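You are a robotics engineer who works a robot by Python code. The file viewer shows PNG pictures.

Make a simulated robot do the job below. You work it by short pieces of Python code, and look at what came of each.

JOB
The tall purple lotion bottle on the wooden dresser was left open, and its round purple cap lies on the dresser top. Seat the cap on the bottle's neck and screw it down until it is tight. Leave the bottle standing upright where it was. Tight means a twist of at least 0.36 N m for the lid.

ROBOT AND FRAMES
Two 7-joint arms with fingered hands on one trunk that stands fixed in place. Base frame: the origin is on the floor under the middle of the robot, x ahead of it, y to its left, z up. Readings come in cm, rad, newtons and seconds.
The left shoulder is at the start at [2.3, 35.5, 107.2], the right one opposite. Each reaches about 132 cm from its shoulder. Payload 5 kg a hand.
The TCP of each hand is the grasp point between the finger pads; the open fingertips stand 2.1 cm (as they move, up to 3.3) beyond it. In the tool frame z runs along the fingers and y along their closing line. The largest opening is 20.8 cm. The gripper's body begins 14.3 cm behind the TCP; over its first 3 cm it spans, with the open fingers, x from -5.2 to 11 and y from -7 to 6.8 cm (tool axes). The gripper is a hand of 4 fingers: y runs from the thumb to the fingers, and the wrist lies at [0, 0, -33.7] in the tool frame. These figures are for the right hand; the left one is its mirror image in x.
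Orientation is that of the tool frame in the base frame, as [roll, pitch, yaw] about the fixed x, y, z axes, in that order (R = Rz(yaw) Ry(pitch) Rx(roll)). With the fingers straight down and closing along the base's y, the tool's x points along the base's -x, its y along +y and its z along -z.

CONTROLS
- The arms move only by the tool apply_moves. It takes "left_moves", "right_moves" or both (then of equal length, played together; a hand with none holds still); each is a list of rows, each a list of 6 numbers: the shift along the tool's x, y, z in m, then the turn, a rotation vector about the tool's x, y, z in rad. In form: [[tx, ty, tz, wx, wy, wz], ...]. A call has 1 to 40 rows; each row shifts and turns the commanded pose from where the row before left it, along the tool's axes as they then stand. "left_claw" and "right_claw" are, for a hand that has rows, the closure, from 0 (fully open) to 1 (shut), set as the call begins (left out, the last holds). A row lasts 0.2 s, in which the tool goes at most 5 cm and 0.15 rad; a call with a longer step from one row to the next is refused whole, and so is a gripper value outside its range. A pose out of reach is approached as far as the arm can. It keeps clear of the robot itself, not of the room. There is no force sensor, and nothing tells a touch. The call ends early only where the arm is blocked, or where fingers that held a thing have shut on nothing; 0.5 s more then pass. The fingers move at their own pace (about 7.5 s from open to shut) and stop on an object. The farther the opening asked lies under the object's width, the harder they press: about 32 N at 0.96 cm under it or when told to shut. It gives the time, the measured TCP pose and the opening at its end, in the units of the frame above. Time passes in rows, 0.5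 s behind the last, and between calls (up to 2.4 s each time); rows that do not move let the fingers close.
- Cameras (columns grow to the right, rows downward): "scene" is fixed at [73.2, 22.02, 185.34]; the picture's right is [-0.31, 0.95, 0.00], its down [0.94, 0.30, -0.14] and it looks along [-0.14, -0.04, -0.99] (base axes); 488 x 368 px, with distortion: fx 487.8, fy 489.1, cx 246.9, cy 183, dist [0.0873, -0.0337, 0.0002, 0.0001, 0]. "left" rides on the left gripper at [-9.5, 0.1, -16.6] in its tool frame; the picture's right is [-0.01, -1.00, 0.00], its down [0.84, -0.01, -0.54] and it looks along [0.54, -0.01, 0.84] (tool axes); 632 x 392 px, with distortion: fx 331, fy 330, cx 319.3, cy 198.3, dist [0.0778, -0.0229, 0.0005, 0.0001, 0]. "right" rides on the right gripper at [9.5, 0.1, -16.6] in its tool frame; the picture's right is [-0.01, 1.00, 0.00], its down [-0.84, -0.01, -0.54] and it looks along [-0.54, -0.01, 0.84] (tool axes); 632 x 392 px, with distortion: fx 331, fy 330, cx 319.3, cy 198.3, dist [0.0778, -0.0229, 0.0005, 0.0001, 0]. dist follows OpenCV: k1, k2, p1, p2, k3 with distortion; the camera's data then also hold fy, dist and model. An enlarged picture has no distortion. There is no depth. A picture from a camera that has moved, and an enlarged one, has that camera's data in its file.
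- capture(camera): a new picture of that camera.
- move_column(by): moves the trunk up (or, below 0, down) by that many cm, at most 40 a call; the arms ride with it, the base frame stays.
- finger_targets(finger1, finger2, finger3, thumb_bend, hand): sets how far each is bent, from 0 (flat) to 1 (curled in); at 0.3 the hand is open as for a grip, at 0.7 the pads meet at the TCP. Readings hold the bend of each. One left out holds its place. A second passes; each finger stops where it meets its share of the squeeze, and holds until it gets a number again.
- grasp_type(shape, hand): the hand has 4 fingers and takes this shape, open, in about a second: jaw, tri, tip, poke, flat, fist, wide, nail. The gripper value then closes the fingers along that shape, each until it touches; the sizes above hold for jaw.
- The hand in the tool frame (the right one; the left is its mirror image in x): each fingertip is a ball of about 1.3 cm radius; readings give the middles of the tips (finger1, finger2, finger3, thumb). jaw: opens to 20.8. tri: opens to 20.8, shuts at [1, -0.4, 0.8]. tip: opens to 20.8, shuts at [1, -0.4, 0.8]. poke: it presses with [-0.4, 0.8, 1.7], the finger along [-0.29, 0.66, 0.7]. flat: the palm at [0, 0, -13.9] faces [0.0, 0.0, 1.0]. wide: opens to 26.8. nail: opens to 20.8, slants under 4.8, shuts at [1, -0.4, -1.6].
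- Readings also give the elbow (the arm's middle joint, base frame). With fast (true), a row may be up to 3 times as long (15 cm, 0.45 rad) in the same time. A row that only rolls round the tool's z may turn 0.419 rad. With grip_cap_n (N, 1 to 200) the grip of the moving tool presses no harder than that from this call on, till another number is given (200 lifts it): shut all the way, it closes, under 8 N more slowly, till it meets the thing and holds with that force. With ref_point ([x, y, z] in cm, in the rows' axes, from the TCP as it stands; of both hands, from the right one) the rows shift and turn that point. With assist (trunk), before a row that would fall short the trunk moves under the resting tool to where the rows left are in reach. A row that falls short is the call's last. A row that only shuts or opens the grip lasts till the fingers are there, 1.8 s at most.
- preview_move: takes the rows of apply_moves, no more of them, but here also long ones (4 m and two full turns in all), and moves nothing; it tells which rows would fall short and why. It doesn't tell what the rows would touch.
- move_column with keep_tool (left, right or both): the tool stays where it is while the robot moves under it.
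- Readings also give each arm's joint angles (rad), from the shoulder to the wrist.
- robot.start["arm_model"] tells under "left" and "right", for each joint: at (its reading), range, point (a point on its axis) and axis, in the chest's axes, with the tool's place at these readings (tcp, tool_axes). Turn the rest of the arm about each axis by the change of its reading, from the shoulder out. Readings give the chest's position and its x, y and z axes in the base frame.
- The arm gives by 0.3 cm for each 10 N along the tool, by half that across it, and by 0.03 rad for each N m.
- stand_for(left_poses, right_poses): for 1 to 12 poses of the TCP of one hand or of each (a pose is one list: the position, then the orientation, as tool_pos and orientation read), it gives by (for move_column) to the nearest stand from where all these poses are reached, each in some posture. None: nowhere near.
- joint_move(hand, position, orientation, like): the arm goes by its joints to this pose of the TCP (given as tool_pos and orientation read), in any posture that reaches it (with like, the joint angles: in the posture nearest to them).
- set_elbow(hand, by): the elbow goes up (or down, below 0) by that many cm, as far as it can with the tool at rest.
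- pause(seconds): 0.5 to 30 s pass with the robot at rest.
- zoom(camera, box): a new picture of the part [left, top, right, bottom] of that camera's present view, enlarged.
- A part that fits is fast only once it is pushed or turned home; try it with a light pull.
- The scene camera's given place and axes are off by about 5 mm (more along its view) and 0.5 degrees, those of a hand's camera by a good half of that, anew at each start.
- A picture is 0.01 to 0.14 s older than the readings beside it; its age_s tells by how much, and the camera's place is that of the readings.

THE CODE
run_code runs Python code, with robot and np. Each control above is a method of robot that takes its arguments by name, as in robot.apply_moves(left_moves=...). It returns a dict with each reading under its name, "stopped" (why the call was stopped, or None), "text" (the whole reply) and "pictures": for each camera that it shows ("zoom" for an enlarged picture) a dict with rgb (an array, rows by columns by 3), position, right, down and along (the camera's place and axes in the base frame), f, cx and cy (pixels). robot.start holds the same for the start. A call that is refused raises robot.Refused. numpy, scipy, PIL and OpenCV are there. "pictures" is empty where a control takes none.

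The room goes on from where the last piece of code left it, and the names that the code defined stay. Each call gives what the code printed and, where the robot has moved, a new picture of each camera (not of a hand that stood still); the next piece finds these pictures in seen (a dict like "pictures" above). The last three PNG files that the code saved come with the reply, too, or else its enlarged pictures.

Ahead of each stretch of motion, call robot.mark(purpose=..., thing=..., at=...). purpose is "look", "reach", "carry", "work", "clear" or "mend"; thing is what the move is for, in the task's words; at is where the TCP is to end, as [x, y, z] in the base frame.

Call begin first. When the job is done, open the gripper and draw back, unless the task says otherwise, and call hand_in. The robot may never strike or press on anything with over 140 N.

Request:
begin()

```text
The code runs in /workdir/runs/start0.
time: 0.0
left_tool_pos: [43.57, 36.96, 120.67]
left_orientation: [3.141, 0.0, -2.808]
left_width: 20.78
left_shape: jaw
left_bend: [0.3, 0.3, 0.3, 0.3]
left_fingertips: [[-2.91, 11.71, 0.77], [2.93, 11.75, 0.74], [2.86, -11.78, 0.76], [-2.96, -11.72, 0.82]]
left_joint angles: [-0.063, 2.426, 0.702, 1.911, -0.583, 1.663, -0.487]
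left_elbow: [8.32, 67.24, 146.86]
right_tool_pos: [57.08, -0.07, 121.46]
right_orientation: [-3.141, 0.002, -2.811]
right_width: 20.79
right_shape: jaw
right_bend: [0.3, 0.3, 0.3, 0.3]
right_fingertips: [[2.9, 11.58, 0.85], [-2.97, 11.63, 0.89], [-2.86, -11.57, 0.92], [2.93, -11.71, 0.83]]
right_joint angles: [2.161, 0.178, -1.358, 1.353, -1.042, 1.962, 2.583]
right_elbow: [44.27, -40.99, 135.64]
trunk travel left (down, up): [-45.0, 17.1]
chest position: [0.29, 0.09, 107.19]
chest axes: [[0.9999, 0.0, -0.0123], [0.0, 1.0, 0.0], [0.0123, 0.0, 0.9999]]
at 0 s; pictures: scene, right, left
```

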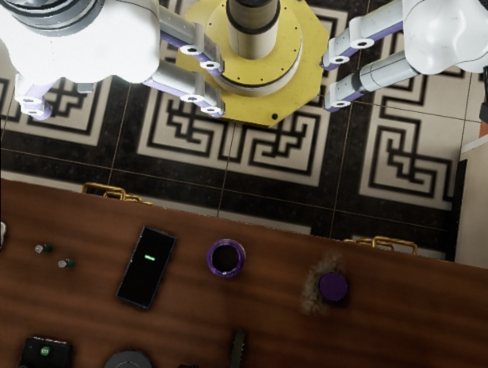

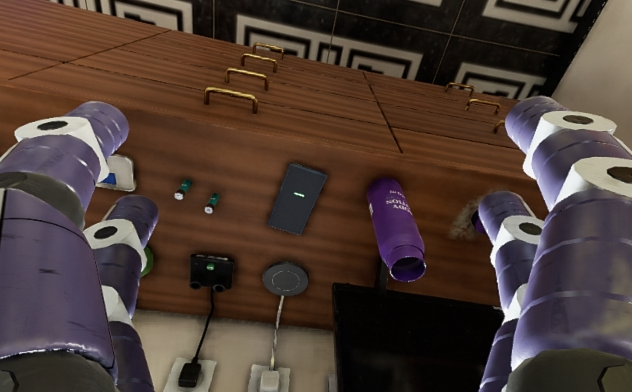

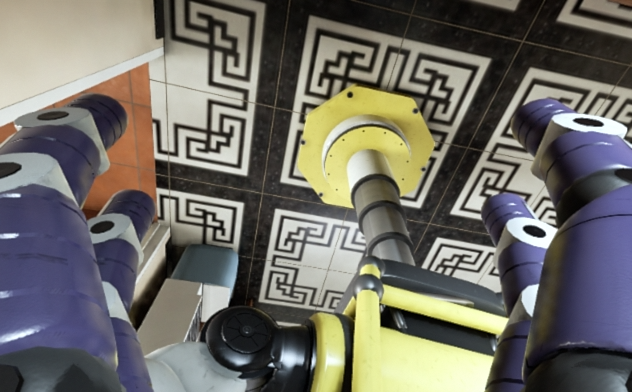

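```python
import json
from PIL import Image
print(robot.start.keys())
print(robot.start["arm_model"])
for k,p in robot.start["pictures"].items():
    print(k,{a:b for a,b in p.items() if a!='rgb'})
z1=robot.zoom(camera="scene",box=[190,220,370,340])
z2=robot.zoom(camera="right",box=[340,150,520,300])
print(z1['text'])
for z in (z1,z2):
    print({a:b for a,b in z['pictures']['zoom'].items() if a!='rgb'}, z['pictures']['zoom']['rgb'].shape)
```

```text
dict_keys(['stopped', 'text', 'time', 'left_tool_pos', 'left_orientation', 'left_width', 'left_shape', 'left_bend', 'left_fingertips', 'left_joint angles', 'left_elbow', 'right_tool_pos', 'right_orientation', 'right_width', 'right_shape', 'right_bend', 'right_fingertips', 'right_joint angles', 'right_elbow', 'trunk travel left (down, up)', 'chest position', 'chest axes', 'pictures', 'arm_model'])
{'left': {'at': [-0.06248, 2.42636, 0.7018, 1.91166, -0.58277, 1.66295, -0.48764], 'range': [[-1.15192, 2.96706], [-0.40143, 2.56563], [-2.56563, 2.56563], [0.03491, 2.51327], [-2.86234, 2.86234], [-2.00713, 2.00713], [-3.00197, 3.00197]], 'point': [[2.0, 26.86, 0.0], [2.0, 35.53, 0.0], [2.72, 45.56, 11.52], [7.34, 67.14, 39.79], [19.43, 58.62, 44.42], [42.7, 36.92, 47.67], [42.77, 36.92, 42.17]], 'axis': [[0.0, -1.0, 0.0], [0.998, 0.0, -0.0624], [-0.0471, -0.6559, -0.7534], [0.6131, 0.5765, -0.5402], [-0.7275, 0.6785, -0.1015], [0.6814, 0.7319, 0.0087], [-0.0129, 0.0001, 0.9999]], 'slides': [False, False, False, False, False, False, False], 'tcp': [43.14, 36.91, 13.95], 'tool_axes': [[-0.9449, -0.3273, -0.0121], [-0.3272, 0.9449, -0.0043], [0.0129, -0.0001, -0.9999]]}, 'right': {'at': [2.16107, 0.17802, -1.35734, 1.35333, -1.04214, 1.96227, 2.58379], 'range': [[-1.15192, 2.96706], [-0.40143, 2.56563], [-2.56563, 2.56563], [0.03491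, 2.51327], [-2.86234, 2.86234], [-2.00713, 2.00713], [-3.00197, 3.00197]], 'point': [[2.0, -26.86, 0.0], [2.0, -35.53, 0.0], [14.5, -38.24, 8.37], [43.77, -40.98, 28.92], [49.75, -28.84, 36.48], [56.21, -0.02, 48.76], [56.28, -0.02, 43.26]], 'axis': [[0.0, -1.0, 0.0], [0.5565, 0.0, -0.8308], [0.8177, -0.1772, 0.5477], [-0.5751, -0.2085, 0.7911], [0.2018, 0.9009, 0.3842], [-0.9747, 0.2234, -0.012], [0.0123, 0.0001, -0.9999]], 'slides': [False, False, False, False, False, False, False], 'tcp': [56.62, -0.01, 15.05], 'tool_axes': [[-0.9452, -0.3264, -0.0116], [-0.3264, 0.9452, -0.0039], [0.0123, 0.0001, -0.9999]]}}
scene {'position': array([ 73.2 ,  22.02, 185.34]), 'right': array([-0.3055,  0.9522,  0.    ]), 'down': array([ 0.9426,  0.3024, -0.1418]), 'along': array([-0.135 , -0.0433, -0.9899]), 'f': 487.8, 'cx': 246.9, 'cy': 183.0, 'fy': 489.1, 'dist': array([ 0.0873, -0.0337,  0.0002,  0.0001,  0.    ]), 'model': 'radial', 'age_s': 0.105}
right {'position': array([ 48.3 ,  -3.01, 138.14]), 'right': array([-0.314 ,  0.9494, -0.0019]), 'down': array([0.7998, 0.2656, 0.5382]), 'along': array([ 0.5114,  0.1674, -0.8428]), 'f': 331.0, 'cx': 319.3, 'cy': 198.3, 'fy': 330.0, 'dist': array([ 0.0778, -0.0229,  0.0005,  0.0001,  0.    ]), 'model': 'radial', 'age_s': 0.044}
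left {'position': array([ 52.63,  39.99, 137.18]), 'right': array([ 0.3415, -0.9399, -0.0017]), 'down': array([-0.7919, -0.2888,  0.5381]), 'along': array([-0.5062, -0.1824, -0.8429]), 'f': 331.0, 'cx': 319.3, 'cy': 198.3, 'fy': 330.0, 'dist': array([ 0.0778, -0.0229,  0.0005,  0.0001,  0.    ]), 'model': 'radial', 'age_s': 0.03}
2.72 times; it has an f, cx and cy of its own
{'position': array([ 73.2 ,  22.02, 185.34]), 'right': array([-0.3055,  0.9522,  0.    ]), 'down': array([ 0.9426,  0.3024, -0.1418]), 'along': array([-0.135 , -0.0433, -0.9899]), 'f': 1328.1, 'cx': 154.6, 'cy': -75.1, 'age_s': 0.105} (372, 488, 3)
{'position': array([ 48.3 ,  -3.01, 138.14]), 'right': array([-0.314 ,  0.9494, -0.0019]), 'down': array([0.7998, 0.2656, 0.5382]), 'along': array([ 0.5114,  0.1674, -0.8428]), 'f': 861.9, 'cx': 34.3, 'cy': 125.8, 'age_s': 0.044} (389, 632, 3)
at 0 s; pictures: 002_zoom.png, 003_zoom.png
```

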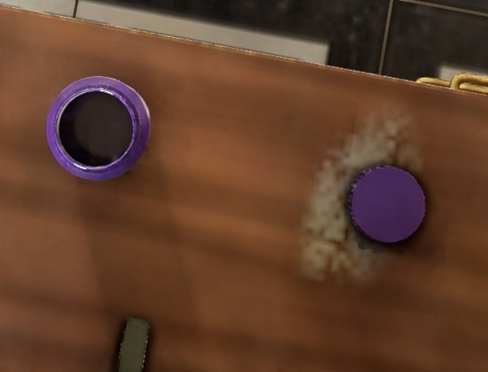

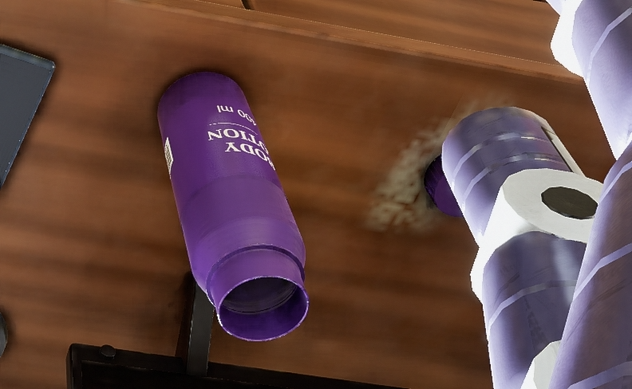

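```python
def Z(cam,box):
    return robot.zoom(camera=cam,box=box)['pictures']['zoom']
sb=Z("scene",[186,229,267,290])
sc=Z("scene",[293,257,374,318])
rb=Z("right",[355,235,460,300])
for p in (sb,sc,rb): print({a:b for a,b in p.items() if a!='rgb'}, p['rgb'].shape)
```

```text
{'position': array([ 73.2 ,  22.02, 185.34]), 'right': array([-0.3055,  0.9522,  0.    ]), 'down': array([ 0.9426,  0.3024, -0.1418]), 'along': array([-0.135 , -0.0433, -0.9899]), 'f': 2943.8, 'cx': 366.9, 'cy': -272.6, 'age_s': 0.105} (372, 488, 3)
{'position': array([ 73.2 ,  22.02, 185.34]), 'right': array([-0.3055,  0.9522,  0.    ]), 'down': array([ 0.9426,  0.3024, -0.1418]), 'along': array([-0.135 , -0.0433, -0.9899]), 'f': 2961.3, 'cx': -277.9, 'cy': -441.8, 'age_s': 0.105} (372, 488, 3)
{'position': array([ 48.3 ,  -3.01, 138.14]), 'right': array([-0.314 ,  0.9494, -0.0019]), 'down': array([0.7998, 0.2656, 0.5382]), 'along': array([ 0.5114,  0.1674, -0.8428]), 'f': 1986.0, 'cx': -206.6, 'cy': -217.8, 'age_s': 0.044} (389, 632, 3)
at 0 s; pictures: 004_zoom.png, 005_zoom.png, 006_zoom.png
```

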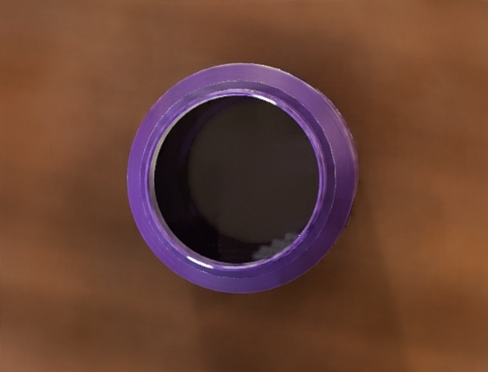

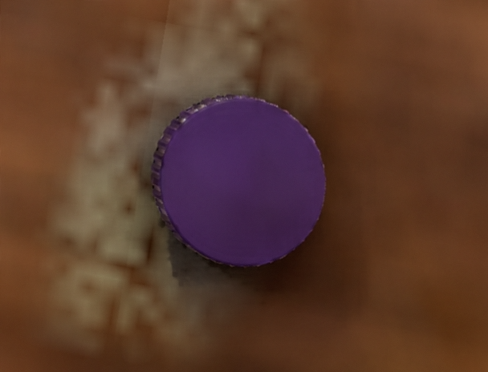

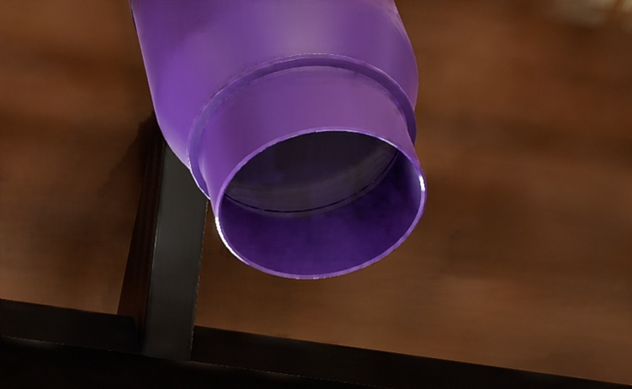

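```python
import cv2
from scipy.optimize import least_squares
from scipy.spatial.transform import Rotation as Rot
np.set_printoptions(precision=3,suppress=True,linewidth=160)
def ray(p,u,v):
    fy=p.get('fy',p['f'])
    if 'dist' in p:
        K=np.array([[p['f'],0,p['cx']],[0,fy,p['cy']],[0,0,1]])
        x,y=cv2.undistortPoints(np.array([[[u,v]]],float),K,np.array(p['dist'],float))[0,0]
    else: x,y=(u-p['cx'])/p['f'],(v-p['cy'])/fy
    d=x*p['right']+y*p['down']+p['along']; return np.array(p['position'],float),d/np.linalg.norm(d)
def proj(p,X):
    X=np.atleast_2d(X)-p['position']
    x=X@p['right']/(X@p['along']); y=X@p['down']/(X@p['along'])
    if 'dist' in p:
        k1,k2,p1,p2,k3=p['dist']; r2=x*x+y*y; s=1+k1*r2+k2*r2**2+k3*r2**3
        x,y=x*s+2*p1*x*y+p2*(r2+2*x*x), y*s+p1*(r2+2*y*y)+2*p2*x*y
    return np.c_[p['f']*x+p['cx'],p.get('fy',p['f'])*y+p['cy']]
def tri(*obs):
    A=np.zeros((3,3));b=np.zeros(3);rs=[]
    for p,u,v in obs:
        o,d=ray(p,u,v);M=np.eye(3)-np.outer(d,d);A+=M;b+=M@o;rs.append((o,M))
    X=np.linalg.solve(A,b);return X,[round(float(np.linalg.norm(M@(X-o))),2) for o,M in rs]
def onz(p,u,v,z):
    o,d=ray(p,u,v);return o+d*(z-o[2])/d[2]
S0=robot.start['pictures']['scene'];R0=robot.start['pictures']['right']
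print('rim',tri((sb,237,180),(rb,320,203)))
print('phone green',tri((S0,149.5,257.5),(R0,299,195)))
print('pad', tri((S0,45,351),(R0,211,267)))
print('phone corners',tri((S0,143,225),(R0,289,163)),tri((S0,176,235),(R0,329,173)),tri((S0,149,310),(R0,302,236)),tri((S0,116,298),(R0,267,227)))
def up(p,name,s=2,pts=None,box=None):
    im=np.ascontiguousarray(p['rgb']).copy()
    x0=y0=0
    if box: x0,y0,x1,y1=box; im=im[y0:y1,x0:x1]
    im=cv2.resize(im,None,fx=s,fy=s,interpolation=cv2.INTER_CUBIC)
    if pts is not None:
        for q in proj(p,pts):
            if np.all(np.abs(q)<5000): cv2.circle(im,(int(round((q[0]-x0+.5)*s-.5)),int(round((q[1]-y0+.5)*s-.5))),1,(0,255,0),-1)
    Image.fromarray(im).save(name)
up(S0,'s0.png',3);up(R0,'r0.png',2)
```

```text
rim (array([ 75.227,  18.743, 105.061]), [0.26, 0.26])
phone green (array([79.982,  3.626, 86.551]), [0.19, 0.19])
pad (array([102.   ,  -8.859,  87.61 ]), [0.04, 0.04])
phone corners (array([74.323,  0.169, 86.384]), [0.21, 0.21]) (array([74.131,  7.276, 86.293]), [0.04, 0.04]) (array([89.536,  6.948, 86.021]), [0.09, 0.09]) (array([89.357, -0.124, 86.112]), [0.25, 0.25])
at 0 s; pictures: s0.png, r0.png
```

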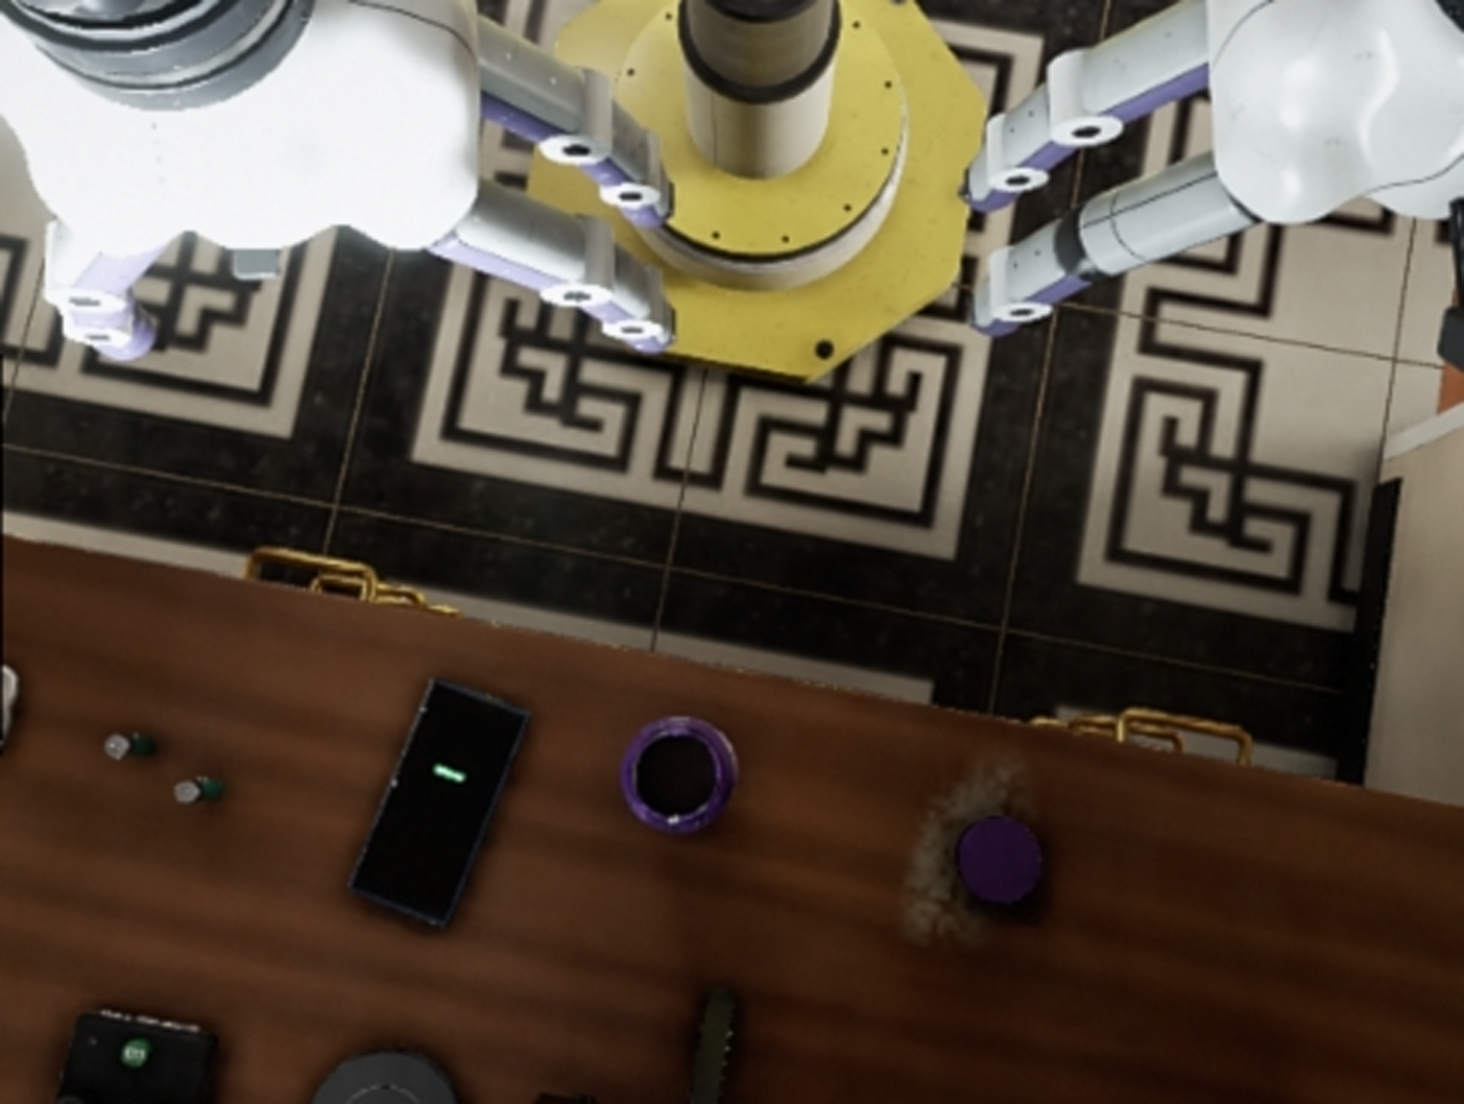

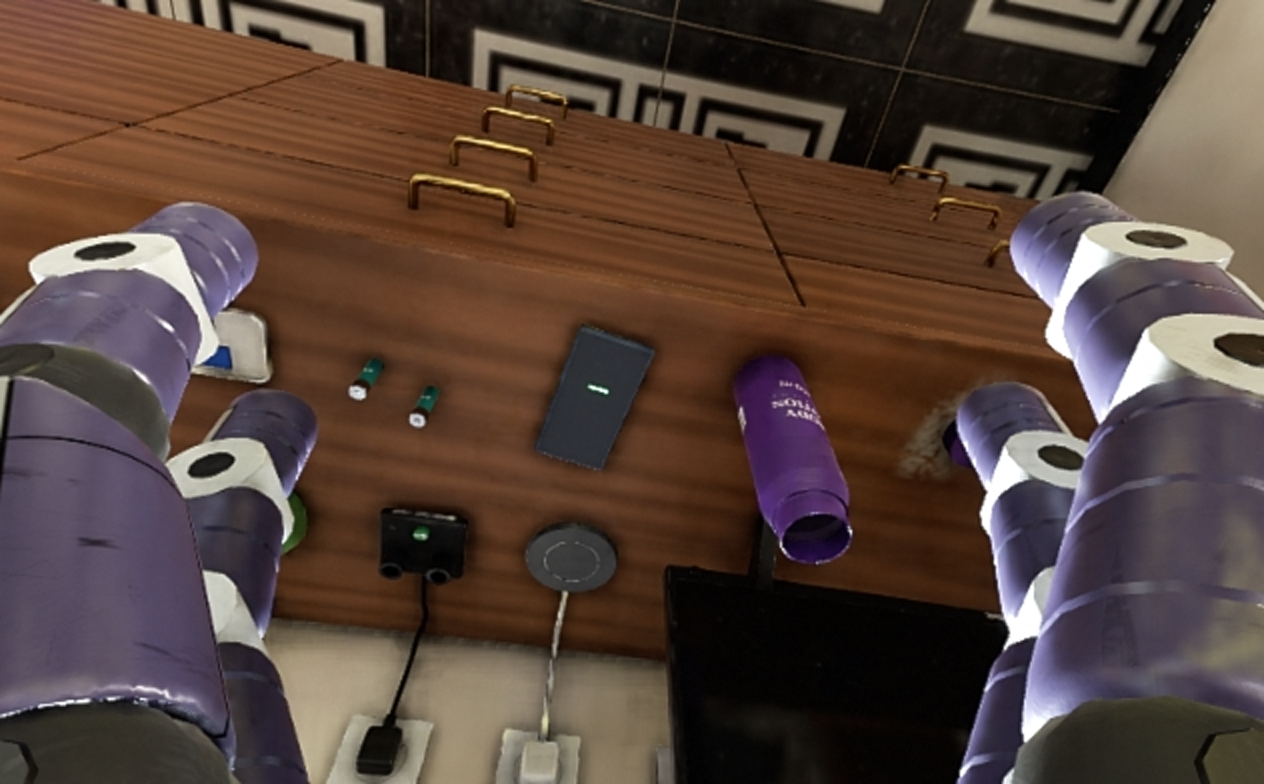

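```python
AM=robot.start['arm_model']; ST=robot.start
def fk(h,q,st=None,allp=False):
    st=st or ST; m=AM[h]; R=np.eye(3); t=np.zeros(3); P=[]
    for i in range(7):
        a=np.array(m['axis'][i]);a=a/np.linalg.norm(a);p=np.array(m['point'][i])
        P.append(R@p+t)
        Ri=Rot.from_rotvec(a*(q[i]-m['at'][i])).as_matrix()
        t=t+R@(p-Ri@p);R=R@Ri
    C=np.array(st['chest axes']).T;c=np.array(st['chest position'])
    pos=C@(R@np.array(m['tcp'])+t)+c;Rt=C@R@np.array(m['tool_axes']).T
    if allp: return pos,Rt,np.array([C@x+c for x in P])
    return pos,Rt
def RM(e): return Rot.from_euler('xyz',e).as_matrix()
def EU(R): return Rot.from_matrix(R).as_euler('xyz')
for h in ('left','right'):
    p,R=fk(h,ST[h+'_joint angles']);print(h,p,EU(R))
def ik(h,pos,R,q0,w=0.3):
    rg=np.array(AM[h]['range']);q0=np.clip(q0,rg[:,0]+1e-3,rg[:,1]-1e-3)
    def f(q):
        p,Rt=fk(h,q);return np.r_[p-pos,30*Rot.from_matrix(Rt@R.T).as_rotvec(),w*(q-q0)]
    s=least_squares(f,q0,bounds=(rg[:,0],rg[:,1]));return s.x,np.linalg.norm(s.fun[:6])
T=85.5
print('edge',[onz(S0,u/3,v/3,T) for u,v in [(0,535),(650,650),(1000,715),(1464,805)]])
print('edgeR',[onz(R0,u/2,v/2,T) for u,v in [(400,243),(805,318),(1000,355)]])
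print('cap',onz(sc,243,181,T+2.3),np.linalg.norm(onz(sc,243,97,T+2.3)-onz(sc,243,265,T+2.3)))
print('tv foot',onz(S0,240,330,T+.5),onz(R0,381,285,T+.5))
for z in (88,90,92): print('tv',onz(R0,334,284,z),onz(R0,500,307,z))
print('handles',tri((S0,251/3,549/3),(R0,413/2,177/2)),tri((S0,372/3,571/3),(R0,512/2,195/2)))
def Rside(az,tilt,camup):
    z=np.array([np.cos(az)*np.cos(tilt),np.sin(az)*np.cos(tilt),-np.sin(tilt)])
    y=np.array([-np.sin(az),np.cos(az),0])*(-1 if camup else 1)
    return np.c_[np.cross(y,z),y,z]
from scipy.spatial.transform import Slerp
for az in (10,20,35,50):
  for camup in (False,True):
    R1=Rside(np.radians(az),0,camup);p1=np.array([75.2,18.7,94])-R1[:,2]*12
    q=np.array(ST['right_joint angles']);p0,Ra=fk('right',q)
    sl=Slerp([0,1],Rot.from_matrix([Ra,R1]))
    for s in np.linspace(0,1,15): q,e=ik('right',p0+(p1-p0)*s,sl(s).as_matrix(),q)
    print(az,camup,q,round(e,2),fk('right',q,allp=True)[2][[3,5]].ravel())
```

```text
left [ 43.628  37.009 120.617] [-3.141  0.    -2.807]
right [ 57.112   0.079 121.519] [ 3.141 -0.    -2.809]
edge [array([ 73.991, -30.392,  85.5  ]), array([68.082, 13.883, 85.5  ]), array([64.991, 37.787, 85.5  ]), array([61.203, 68.229, 85.5  ])]
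edgeR [array([ 72.243, -15.626,  85.5  ]), array([67.927, 18.65 , 85.5  ]), array([65.942, 36.523, 85.5  ])]
cap [74.109 39.983 87.8  ] 5.323515609779878
tv foot [87.678 25.246 86.   ] [97.388 27.564 86.   ]
tv [98.453 16.786 88.   ] [93.18  53.545 88.   ]
tv [96.452 15.997 90.   ] [91.39  51.289 90.   ]
tv [94.452 15.207 92.   ] [89.6   49.033 92.   ]
handles (array([ 69.523, -17.248,  77.158]), [0.03, 0.03]) (array([68.394, -8.574, 76.457]), [0.15, 0.15])
10 False [ 1.527  0.017 -1.515  2.12  -2.862  1.899  3.002] 11.25 [ 53.235 -32.604 104.486  32.764   9.759 108.01 ]
10 True [ 2.252 -0.401 -2.21   2.094 -2.518  1.744  1.06 ] 0.0 [ 39.556 -12.786 133.788  30.181  10.769  93.996]
20 False [ 1.518  0.188 -1.509  2.236 -2.862  1.674  3.002] 10.34 [ 52.948 -41.343 104.066  34.849   2.079 107.69 ]
20 True [ 1.215  0.171 -1.605  2.216 -0.365 -1.676  3.002] 0.0 [ 49.687 -40.45   88.752  32.243   3.072  94.   ]
35 False [ 1.53   0.449 -1.54   2.307 -2.862  1.232  3.002] 9.02 [ 49.756 -54.195 104.736  40.053  -8.051 106.413]
35 True [ 1.193  0.437 -1.539  2.298 -0.307 -1.225  3.002] 0.0 [ 46.502 -53.619  89.124  37.751  -7.514  94.001]
50 False [ 0.594  0.406 -0.822  2.245 -2.862  0.716  2.049] 0.01 [ 30.719 -53.057  68.537  45.827 -16.327  94.008]
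50 True [ 1.187  0.648 -1.462  2.244 -0.222 -0.696  3.002] 0.0 [ 41.994 -63.244  91.002  45.812 -16.313  94.001]
at 0 s; pictures: none, as the robot has not moved
```

```python
print('tv corner',tri((S0,181,365),(R0,334,284)))
def rows_from(poses):
    out=[]
    for (p0,Ra),(p1,Rb) in zip(poses[:-1],poses[1:]):
        out.append([float(x) for x in np.r_[Ra.T@(p1-p0)/100,Rot.from_matrix(Ra.T@Rb).as_rotvec()]])
    return out
def pose(h,st=None):
    st=st or ST; return np.array(st[h+'_tool_pos'],float),RM(st[h+'_orientation'])
def line(a,b,n,ease=False):
    sl=Slerp([0,1],Rot.from_matrix([a[1],b[1]]));ss=np.linspace(0,1,n+1)
    if ease: ss=0.5*ss+0.5*(0.5-0.5*np.cos(np.pi*ss))
    return [(a[0]+(b[0]-a[0])*s,sl(min(s,1)).as_matrix()) for s in ss]
for az in (20,35,50):
  for tilt in (0,8,15,22):
    R1=Rside(np.radians(az),np.radians(tilt),False);pg=np.array([75.2,18.7,95]);p1=pg-R1[:,2]*10
    P=line(pose('right'),(p1,R1),16)+line((p1,R1),(pg,R1),4)[1:]
    r=robot.preview_move(right_moves=rows_from(P))
    print(az,tilt,r['text'])
print(r.keys())
```

```text
tv corner (array([96.489, 16.328, 89.759]), [0.3, 0.3])
20 0 right hand would fall short: row 14, 15, 16 (row 14: joint 5, 7 at its end (1 is at the shoulder); short by 2.0 cm and 0.105 rad; another posture of the arm reaches the last pose; with assist the robot looks for a place from which the rows are in reach)
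right fingertips at the last pose, as now bent (base frame): [[72.0, 30.0, 92.2], [72.1, 30.0, 98.0], [80.0, 8.2, 98.0], [79.9, 8.0, 92.2]]
20 8 right hand would fall short: row 15, 16 (row 15: joint 5, 7 at its end (1 is at the shoulder); short by 1.7 cm and 0.087 rad; another posture of the arm reaches the last pose; with assist the robot looks for a place from which the rows are in reach)
right fingertips at the last pose, as now bent (base frame): [[71.6, 29.9, 92.1], [72.4, 30.1, 97.8], [80.4, 8.3, 97.8], [79.5, 7.9, 92.1]]
20 15 right hand would fall short: row 16 (row 16: joint 5, 7 at its end (1 is at the shoulder); short by 1.0 cm and 0.052 rad; another posture of the arm reaches the last pose; with assist the robot looks for a place from which the rows are in reach)
right fingertips at the last pose, as now bent (base frame): [[71.3, 29.8, 92.0], [72.7, 30.3, 97.6], [80.7, 8.5, 97.6], [79.2, 7.8, 92.0]]
20 22 every row is in reach
right fingertips at the last pose, as now bent (base frame): [[70.9, 29.6, 92.0], [72.9, 30.4, 97.4], [80.9, 8.6, 97.4], [78.8, 7.7, 92.1]]
35 0 right hand would fall short: row 14, 15, 16 (row 14: joint 5, 7 at its end (1 is at the shoulder); short by 1.1 cm and 0.07 rad; another posture of the arm reaches the last pose; with assist the robot looks for a place from which the rows are in reach)
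right fingertips at the last pose, as now bent (base frame): [[69.2, 28.8, 92.1], [69.2, 28.8, 97.9], [82.6, 9.8, 97.9], [82.5, 9.7, 92.1]]
35 8 right hand would fall short: row 15, 16 (row 15: joint 5, 7 at its end (1 is at the shoulder); short by 0.7 cm and 0.035 rad; another posture of the arm reaches the last pose; with assist the robot looks for a place from which the rows are in reach)
right fingertips at the last pose, as now bent (base frame): [[68.9, 28.5, 92.1], [69.6, 29.0, 97.8], [82.9, 10.0, 97.8], [82.2, 9.4, 92.0]]
35 15 every row is in reach
right fingertips at the last pose, as now bent (base frame): [[68.6, 28.4, 92.1], [69.8, 29.2, 97.7], [83.1, 10.2, 97.6], [81.9, 9.2, 92.0]]
35 22 every row is in reach
right fingertips at the last pose, as now bent (base frame): [[68.2, 28.1, 92.0], [70.0, 29.4, 97.4], [83.4, 10.4, 97.4], [81.6, 9.0, 92.0]]
50 0 every row is in reach
right fingertips at the last pose, as now bent (base frame): [[66.8, 26.9, 92.1], [66.8, 26.9, 97.9], [84.6, 12.0, 97.9], [84.6, 11.9, 92.1]]
50 8 every row is in reach
right fingertips at the last pose, as now bent (base frame): [[66.5, 26.6, 92.1], [67.1, 27.2, 97.8], [84.9, 12.3, 97.8], [84.4, 11.6, 92.0]]
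50 15 every row is in reach
right fingertips at the last pose, as now bent (base frame): [[66.3, 26.3, 92.0], [67.3, 27.5, 97.6], [85.1, 12.6, 97.6], [84.1, 11.3, 92.0]]
50 22 every row is in reach
right fingertips at the last pose, as now bent (base frame): [[66.1, 26.0, 92.0], [67.5, 27.7, 97.4], [85.3, 12.8, 97.3], [83.9, 11.0, 92.0]]
dict_keys(['stopped', 'text', 'every row is in reach', 'right fingertips at the last pose, as now bent (base frame)', 'pictures'])
at 0 s; pictures: scene
```

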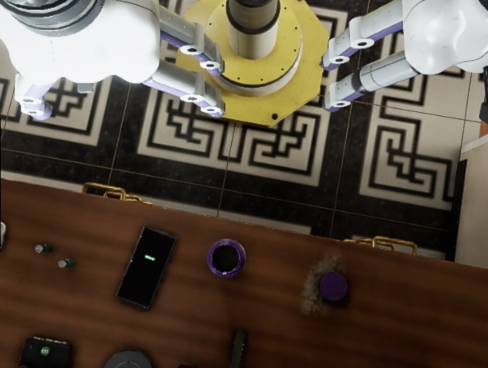

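```python
def circ(c,r,z,n=60):
    a=np.linspace(0,2*np.pi,n,endpoint=False);return np.c_[c[0]+r*np.cos(a),c[1]+r*np.sin(a),np.full(n,z)]
rz=z2['pictures']['zoom']
c=onz(rb,320,203,105.06);print(c)
pts=np.vstack([circ(c,2.45,105.06),circ(c,2.7,102.8),circ(c,3.2,100.5),circ(c,3.2,96),circ(c,3.2,85.6)])
up(rz,'a.png',3,pts,box=(120,40,360,360));up(rz,'b.png',3,None,box=(120,40,360,360))
def Rdown(yaw): return RM([np.pi,0,yaw])
# left arm: pre-wound poses
q=np.array(ST['left_joint angles']);p0,_=fk('left',q)
for s in np.linspace(0,1,20):
    q,e=ik('left',p0+(np.array([74.1,40,97])-p0)*s,Rdown(-2.808+3.0*s),q)
print(q,e,fk('left',q,allp=True)[2][3])
for p in ([74.1,40,88.5],[74.1,40,110],[75.2,18.7,110],[75.2,18.7,106]):
    q,e=ik('left',np.array(p),Rdown(-2.808+3.0),q);print(q,e,fk('left',q,allp=True)[2][3])
```

```text
[ 75.408  18.555 105.06 ]
[-0.689  2.566  0.669  1.536 -0.841  1.344  2.302] 0.000988316376382403 [ 32.894  61.445 138.904]
[-0.76   2.553  0.635  1.605 -0.898  1.217  2.34 ] 0.0008466092837603361 [ 34.87   62.064 136.322]
[-0.668  2.566  0.837  1.368 -0.85   1.598  2.287] 0.0038834703105482776 [ 32.056  61.061 139.991]
[-1.08   2.566  1.57   1.494 -1.191  1.714  2.734] 5.633630202863188 [ 42.031  60.256 127.769]
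[-1.128  2.566  1.571  1.519 -1.224  1.698  2.749] 4.859783666301494 [ 42.977  60.256 125.832]
at 0 s; pictures: a.png, b.png
```

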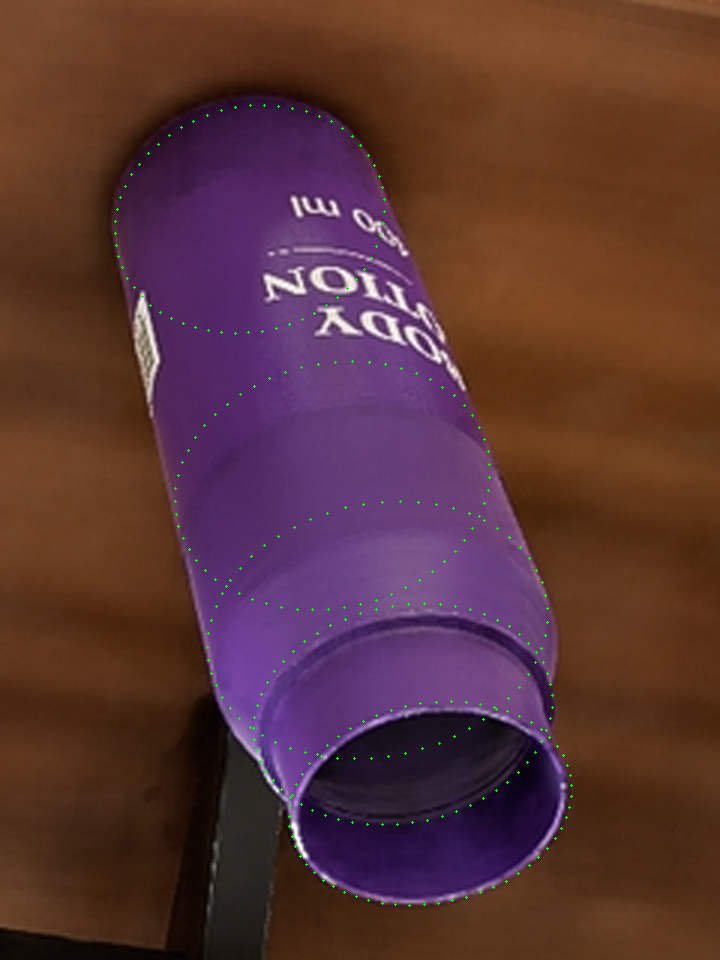

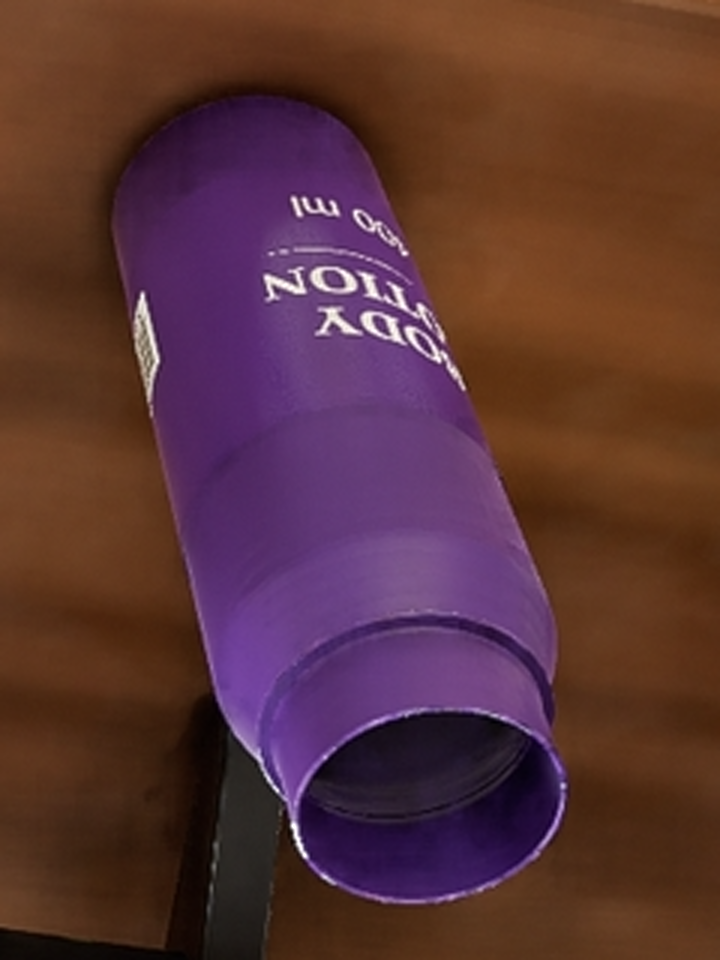

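```python
L0=robot.start['pictures']['left']
print('wall scene',[onz(S0,u,v,0) for u,v in [(461,160),(455,258),(463,145)]])
print('wall left',[onz(L0,u,v,0) for u,v in [(164,56),(162,5),(0,125),(158,218)]])
print('wall right',[onz(R0,u,v,0) for u,v in [(545,90),(600,5)]])
import copy
ST0=ST
for dz in (0,10,17):
    ST=dict(ST0);ST['chest position']=[0.29,0.09,107.19+dz]
    for z in (108,105):
        q,e=ik('left',np.array([75.3,18.6,z]),Rdown(0.2),np.array([-1.08,2.5,1.57,1.49,-1.19,1.7,2.7]),w=0.02);print(dz,z,q,e,fk('left',q)[0])
ST=ST0
a=(np.array([74.1,40,97.]),Rdown(0.2));b=(np.array([75.3,18.6,108]),Rdown(0.2))
P=line(pose('left'),a,24)+line(a,b,8)[1:]
print(robot.preview_move(left_moves=rows_from(P))['text'])
print(robot.stand_for(left_poses=[[74.1,40,88,np.pi,0,0.2],[75.3,18.6,108,np.pi,0,0.2]])['text'])
print(robot.stand_for(right_poses=[[74.1,40,88,np.pi,0,-2.8],[75.3,18.6,108,np.pi,0,-2.8]])['text'])
print(robot.stand_for(right_poses=[[75.3,18.6,108,np.pi,0,-2.8]])['text'])
print(fk('left',ST['left_joint angles'],allp=True)[2])
up(L0,'l0.png',2)
```

```text
wall scene [array([14.63 , 88.794,  0.   ]), array([51.016, 95.704,  0.   ]), array([ 8.771, 88.047,  0.   ])]
wall left [array([10.331, 87.348,  0.   ]), array([26.984, 89.402,  0.   ]), array([-40.997, 146.514,   0.   ]), array([-68.592,  82.492,   0.   ])]
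wall right [array([55.199, 93.443,  0.   ]), array([25.761, 91.662,  0.   ])]
0 108 [-1.105  2.566  1.571  1.507 -1.208  1.704  2.75 ] 5.324302170079862 [ 73.19   21.282 106.971]
0 105 [-1.141  2.566  1.571  1.525 -1.234  1.691  2.76 ] 4.772302071613435 [ 73.42   21.04  104.166]
10 108 [-1.152  2.566  1.464  1.569 -1.238  1.593  2.765] 3.8115961797909548 [ 73.779  20.596 107.639]
10 105 [-1.152  2.566  1.411  1.589 -1.237  1.542  2.766] 3.583603301440533 [ 73.864  20.489 104.795]
17 108 [-1.152  2.566  1.34   1.615 -1.239  1.47   2.768] 3.4544255398585424 [ 73.912  20.433 107.975]
17 105 [-1.152  2.566  1.287  1.635 -1.243  1.412  2.77 ] 3.4897547737711645 [ 73.897  20.458 105.107]
left hand would fall short: row 29, 30, 31, 32 (row 29: joint 1, 2 at its end (1 is at the shoulder); short by 1.2 cm and 0.0 rad; another posture of the arm reaches the last pose; with assist the robot looks for a place from which the rows are in reach)
left fingertips at the last pose, as now bent (base frame): [[74.9, 6.5, 107.0], [80.5, 7.7, 107.1], [75.9, 30.6, 107.0], [70.2, 29.5, 107.0]]
by: 10.0
by: None
by: None
[[  2.29   26.95  107.165]
 [  2.29   35.62  107.165]
 [  3.157  45.654 118.671]
 [  8.138  67.244 146.872]
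 [ 20.286  58.73  151.359]
 [ 43.599  37.038 154.339]
 [ 43.602  37.035 148.839]]
at 0 s; pictures: scene, l0.png
```

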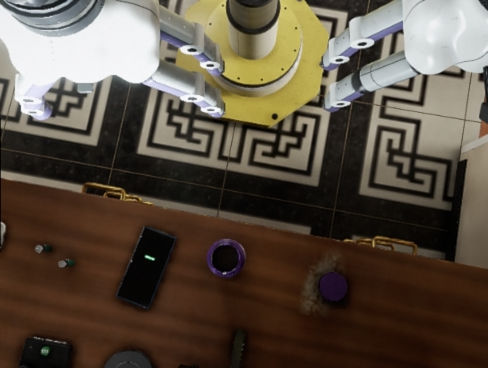

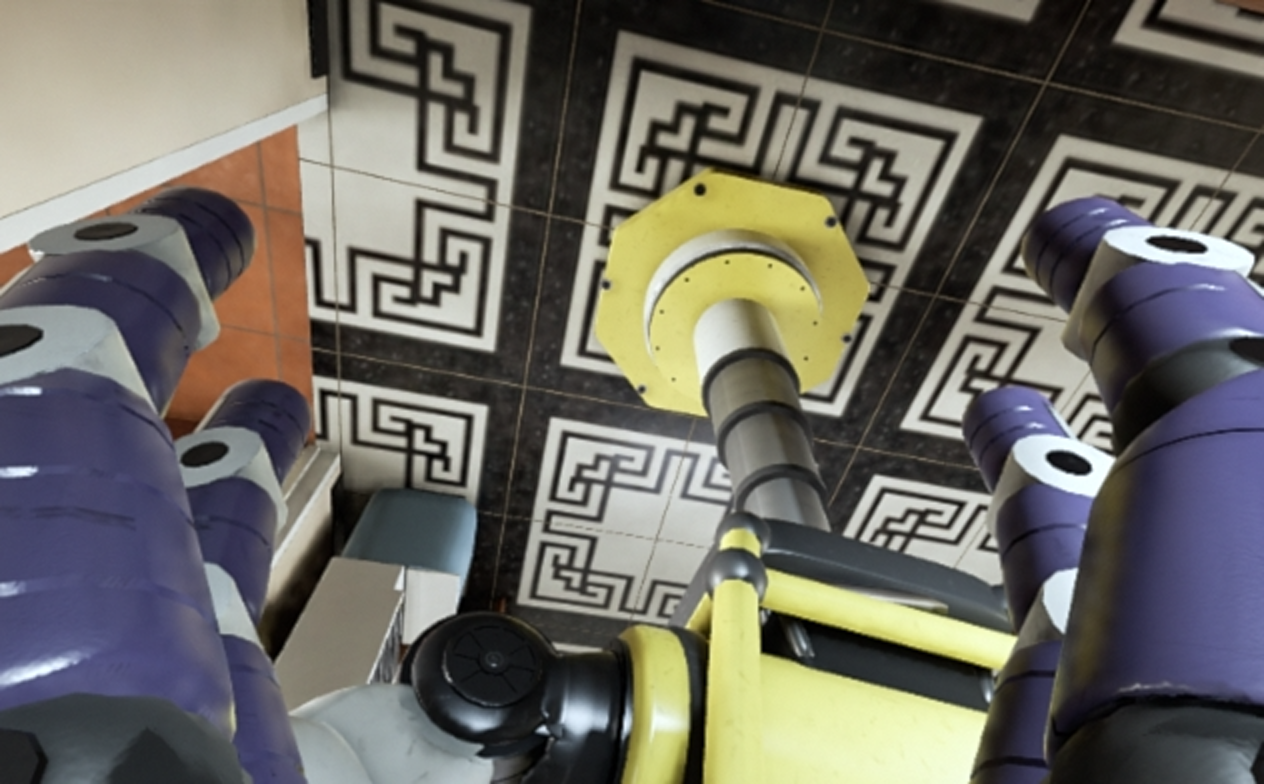

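```python
B0=np.array([75.3,18.6])
for W in ([73.5,28],[73,30],[73,32]):
    a=(np.array([74.1,40,94.]),Rdown(0.3));a2=(np.array([74.1,40,110.]),Rdown(0.3));b=(np.r_[W,109],Rdown(0.3))
    P=line(pose('left'),a,20)+line(a,a2,4)[1:]+line(a2,b,6)[1:]
    print(W,robot.preview_move(left_moves=rows_from(P))['text'].split('\n')[0])
    q=np.array(ST['left_joint angles'])
    for p,R in P: q,e=ik('left',p,R,q)
    print('   L',q,round(e,3))
    for az,tilt in ((45,12),(55,8),(55,12),(62,5),(62,10)):
        R1=Rside(np.radians(az),np.radians(tilt),False);pg=np.r_[B0,95.5];p1=pg-R1[:,2]*9
        P=line(pose('right'),(p1,R1),20)+line((p1,R1),(pg,R1),4)[1:]+line((pg,R1),(np.r_[W,96.5],R1),6)[1:]
        q=np.array(ST['right_joint angles'])
        for p,R in P: q,e=ik('right',p,R,q)
        print('   R',az,tilt,robot.preview_move(right_moves=rows_from(P))['text'].split('\n')[0][:130],q,round(e,2),fk('right',q,allp=True)[2][3])
```

```text
[73.5, 28] left hand would fall short: row 30 (row 30: joint 2 at its end (1 is at the shoulder); short by 0.9 cm and 0.0 rad; another posture of the arm reaches the last pose; with assist the robot looks for a place from which the rows are in reach)
   L [-1.087  2.566  1.558  1.402 -1.212  1.867  2.749] 0.211
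   R 45 12 right hand would fall short: row 26, 27, 28, 29, 30 (row 26: joint 5 at its end (1 is at the shoulder); short by 0.7 cm and 0.0 ra [ 1.264  0.182 -1.303  1.907 -2.862  0.988  2.604] 1.14 [ 50.796 -41.14   92.154]
   R 55 8 every row is in reach [ 1.206  0.255 -1.293  1.887 -2.862  0.706  2.52 ] 0.0 [ 49.354 -44.819  89.624]
   R 55 12 every row is in reach [ 1.349  0.27  -1.398  1.881 -2.783  0.721  2.612] 0.0 [ 51.165 -45.5    96.181]
   R 62 5 every row is in reach [ 1.196  0.295 -1.292  1.84  -2.759  0.493  2.406] 0.0 [ 48.779 -46.858  89.304]
   R 62 10 every row is in reach [ 1.274  0.296 -1.322  1.838 -2.619  0.558  2.359] 0.0 [ 50.005 -46.859  92.897]
[73, 30] every row is in reach
   L [-0.888  2.566  1.241  1.415 -1.036  1.718  2.656] 0.003
   R 45 12 right hand would fall short: row 26, 27, 28, 29, 30 (row 26: joint 5 at its end (1 is at the shoulder); short by 1.5 cm and 0.0 ra [ 1.394  0.164 -1.428  1.881 -2.862  0.973  2.762] 1.32 [ 52.353 -40.154  98.102]
   R 55 8 every row is in reach [ 1.165  0.204 -1.255  1.867 -2.862  0.734  2.464] 0.0 [ 49.023 -42.298  87.68 ]
   R 55 12 every row is in reach [ 1.347  0.23  -1.398  1.861 -2.797  0.738  2.618] 0.0 [ 51.482 -43.518  95.959]
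   R 62 5 every row is in reach [ 1.189  0.256 -1.289  1.822 -2.779  0.512  2.41 ] 0.0 [ 49.039 -44.896  88.841]
   R 62 10 every row is in reach [ 1.268  0.257 -1.319  1.82  -2.641  0.577  2.367] 0.0 [ 50.304 -44.901  92.474]
[73, 32] every row is in reach
   L [-0.809  2.566  1.108  1.419 -0.969  1.663  2.595] 0.001
   R 45 12 right hand would fall short: row 26, 27, 28, 29, 30 (row 26: joint 5 at its end (1 is at the shoulder); short by 2.2 cm and 0.0 ra [ 1.507  0.131 -1.535  1.845 -2.862  0.953  2.902] 1.38 [ 53.16  -38.414 103.42 ]
   R 55 8 every row is in reach [ 1.135  0.154 -1.225  1.834 -2.862  0.748  2.415] 0.0 [ 48.697 -39.802  86.237]
   R 55 12 every row is in reach [ 1.347  0.191 -1.399  1.828 -2.806  0.744  2.621] 0.0 [ 51.756 -41.524  95.907]
   R 62 5 every row is in reach [ 1.188  0.217 -1.289  1.791 -2.791  0.52   2.41 ] 0.0 [ 49.331 -42.908  88.671]
   R 62 10 every row is in reach [ 1.267  0.217 -1.319  1.789 -2.653  0.584  2.37 ] 0.0 [ 50.609 -42.917  92.331]
at 0 s; pictures: scene
```

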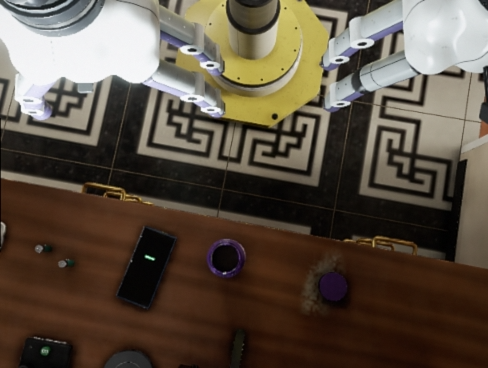

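```python
RR=Rside(np.radians(62),np.radians(10),False)
pgR=np.r_[B0,96.0]
CL=(np.array([74.1,40,94.5]),Rdown(0.45)); CR=(pgR-RR[:,2]*8,RR)
PL=line(pose('left'),CL,29,True);PR=line(pose('right'),CR,29,True)
box=np.array([[x,y,z] for x in(-5.6,11.5) for y in(-7,7) for z in(-14.3,-20)])
print('lowest body',min((p+box@R.T)[:,2].min() for p,R in PR))
print(robot.preview_move(left_moves=rows_from(PL),right_moves=rows_from(PR))['text'])
robot.mark(purpose="reach",thing="the purple cap (left hand) and the lotion bottle (right hand)",at=[float(x) for x in CL[0]])
r=robot.apply_moves(left_moves=rows_from(PL),right_moves=rows_from(PR),left_claw=0.70,right_claw=0.5)
ST=r;print(r['text'])
```

```text
lowest body 88.54706520233215
left hand would fall short: row 24, 25, 26, 27, 28, 29 (row 24: joint 1, 7 at its end (1 is at the shoulder); short by 0.7 cm and 0.052 rad; another posture of the arm reaches the last pose; with assist the robot looks for a place from which the rows are in reach)
left fingertips at the last pose, as now bent (base frame): [[76.6, 28.2, 93.7], [81.9, 30.7, 93.7], [71.7, 51.8, 93.7], [66.5, 49.2, 93.6]]
right fingertips at the last pose, as now bent (base frame): [[61.5, 17.5, 94.5], [62.0, 18.4, 100.2], [82.5, 7.5, 100.2], [82.0, 6.5, 94.5]]
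time: 5.8
left_tool_pos: [69.93, 39.49, 98.13]
left_orientation: [3.139, 0.002, 0.866]
left_width: 6.22
left_shape: jaw
left_bend: [0.58, 0.58, 0.58, 0.58]
left_fingertips: [[-2.87, 4.37, 0.79], [2.84, 4.41, 0.78], [2.89, -4.4, 0.83], [-2.89, -4.35, 0.85]]
left_joint angles: [-1.161, 2.304, 1.503, 1.649, -1.286, 1.773, -3.014]
left_elbow: [36.53, 70.92, 121.17]
left hand out of reach, approached as far as the arm can: row 24 (row 24: joint 1, 7 at its end (1 is at the shoulder); short by 0.6 cm and 0.052 rad)
right_tool_pos: [69.9, 10.38, 100.41]
right_orientation: [2.974, 1.227, -2.297]
right_width: 10.4
right_shape: jaw
right_bend: [0.5, 0.5, 0.5, 0.5]
right_fingertips: [[2.83, 6.41, 0.86], [-2.86, 6.48, 0.94], [-2.94, -6.48, 0.98], [2.84, -6.54, 0.83]]
right_joint angles: [1.522, 0.637, -1.405, 2.121, -2.3, 0.656, 2.435]
right_elbow: [45.41, -62.88, 104.91]
left joints allow a turn about the tool's z of: [0.0, -6.283]
right joints allow a turn about the tool's z of: [1.571, -6.283]
trunk travel left (down, up): [-45.0, 17.1]
chest position: [0.3, 0.1, 107.19]
chest axes: [[0.9999, 0.0, -0.0124], [0.0, 1.0, 0.0], [0.0124, 0.0, 0.9999]]
at 6 s; pictures: scene, right, left
```

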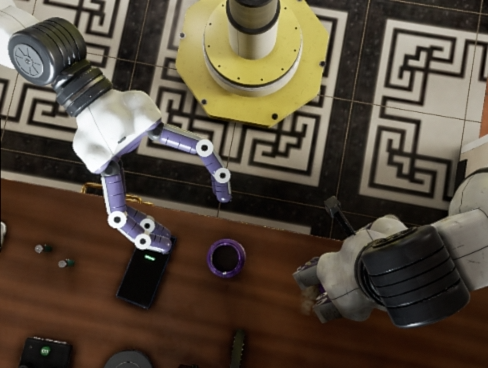

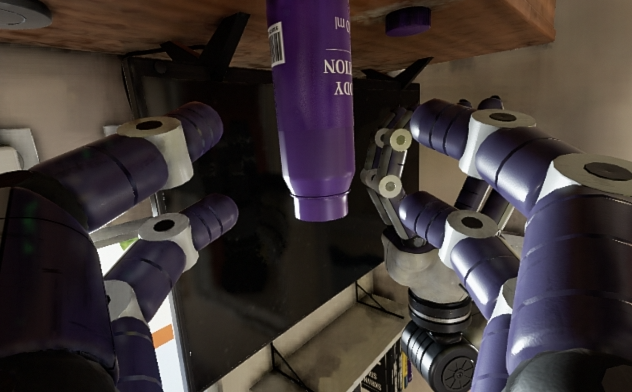

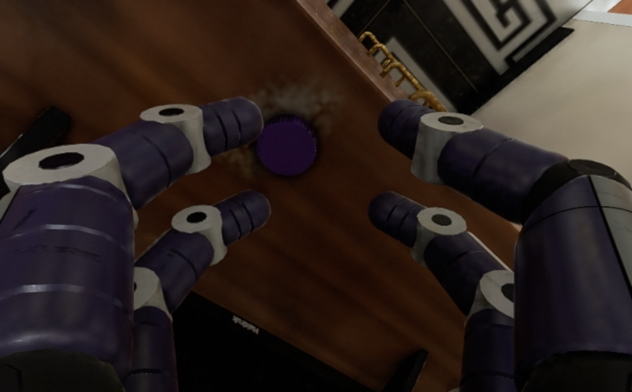

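```python
S1,R1p,L1=seen['scene'],seen['right'],seen['left']
lc=Z("left",[235,112,340,180])
rc=Z("right",[355,0,460,65])
rn=Z("right",[268,165,373,230])
for p in (lc,rc,rn): print({a:b for a,b in p.items() if a!='rgb'}, p['rgb'].shape)
up(lc,'a.png',2);up(rc,'b.png',2);up(rn,'c.png',2)
```

```text
{'position': array([ 64.11,  31.92, 114.76]), 'right': array([-0.771,  0.636, -0.003]), 'down': array([0.535, 0.651, 0.539]), 'along': array([ 0.345,  0.414, -0.843]), 'f': 1901.7, 'cx': 497.3, 'cy': 494.5, 'age_s': 0.038} (389, 632, 3)
{'position': array([59.52, -5.23, 97.1 ]), 'right': array([-0.839,  0.54 ,  0.07 ]), 'down': array([-0.066, -0.228,  0.972]), 'along': array([0.541, 0.81 , 0.226]), 'f': 2031.1, 'cx': -213.1, 'cy': 1191.7, 'age_s': 0.018} (389, 632, 3)
{'position': array([59.52, -5.23, 97.1 ]), 'right': array([-0.839,  0.54 ,  0.07 ]), 'down': array([-0.066, -0.228,  0.972]), 'along': array([0.541, 0.81 , 0.226]), 'f': 1978.8, 'cx': 309.0, 'cy': 199.6, 'age_s': 0.018} (389, 632, 3)
at 6 s; pictures: a.png, b.png, c.png
```

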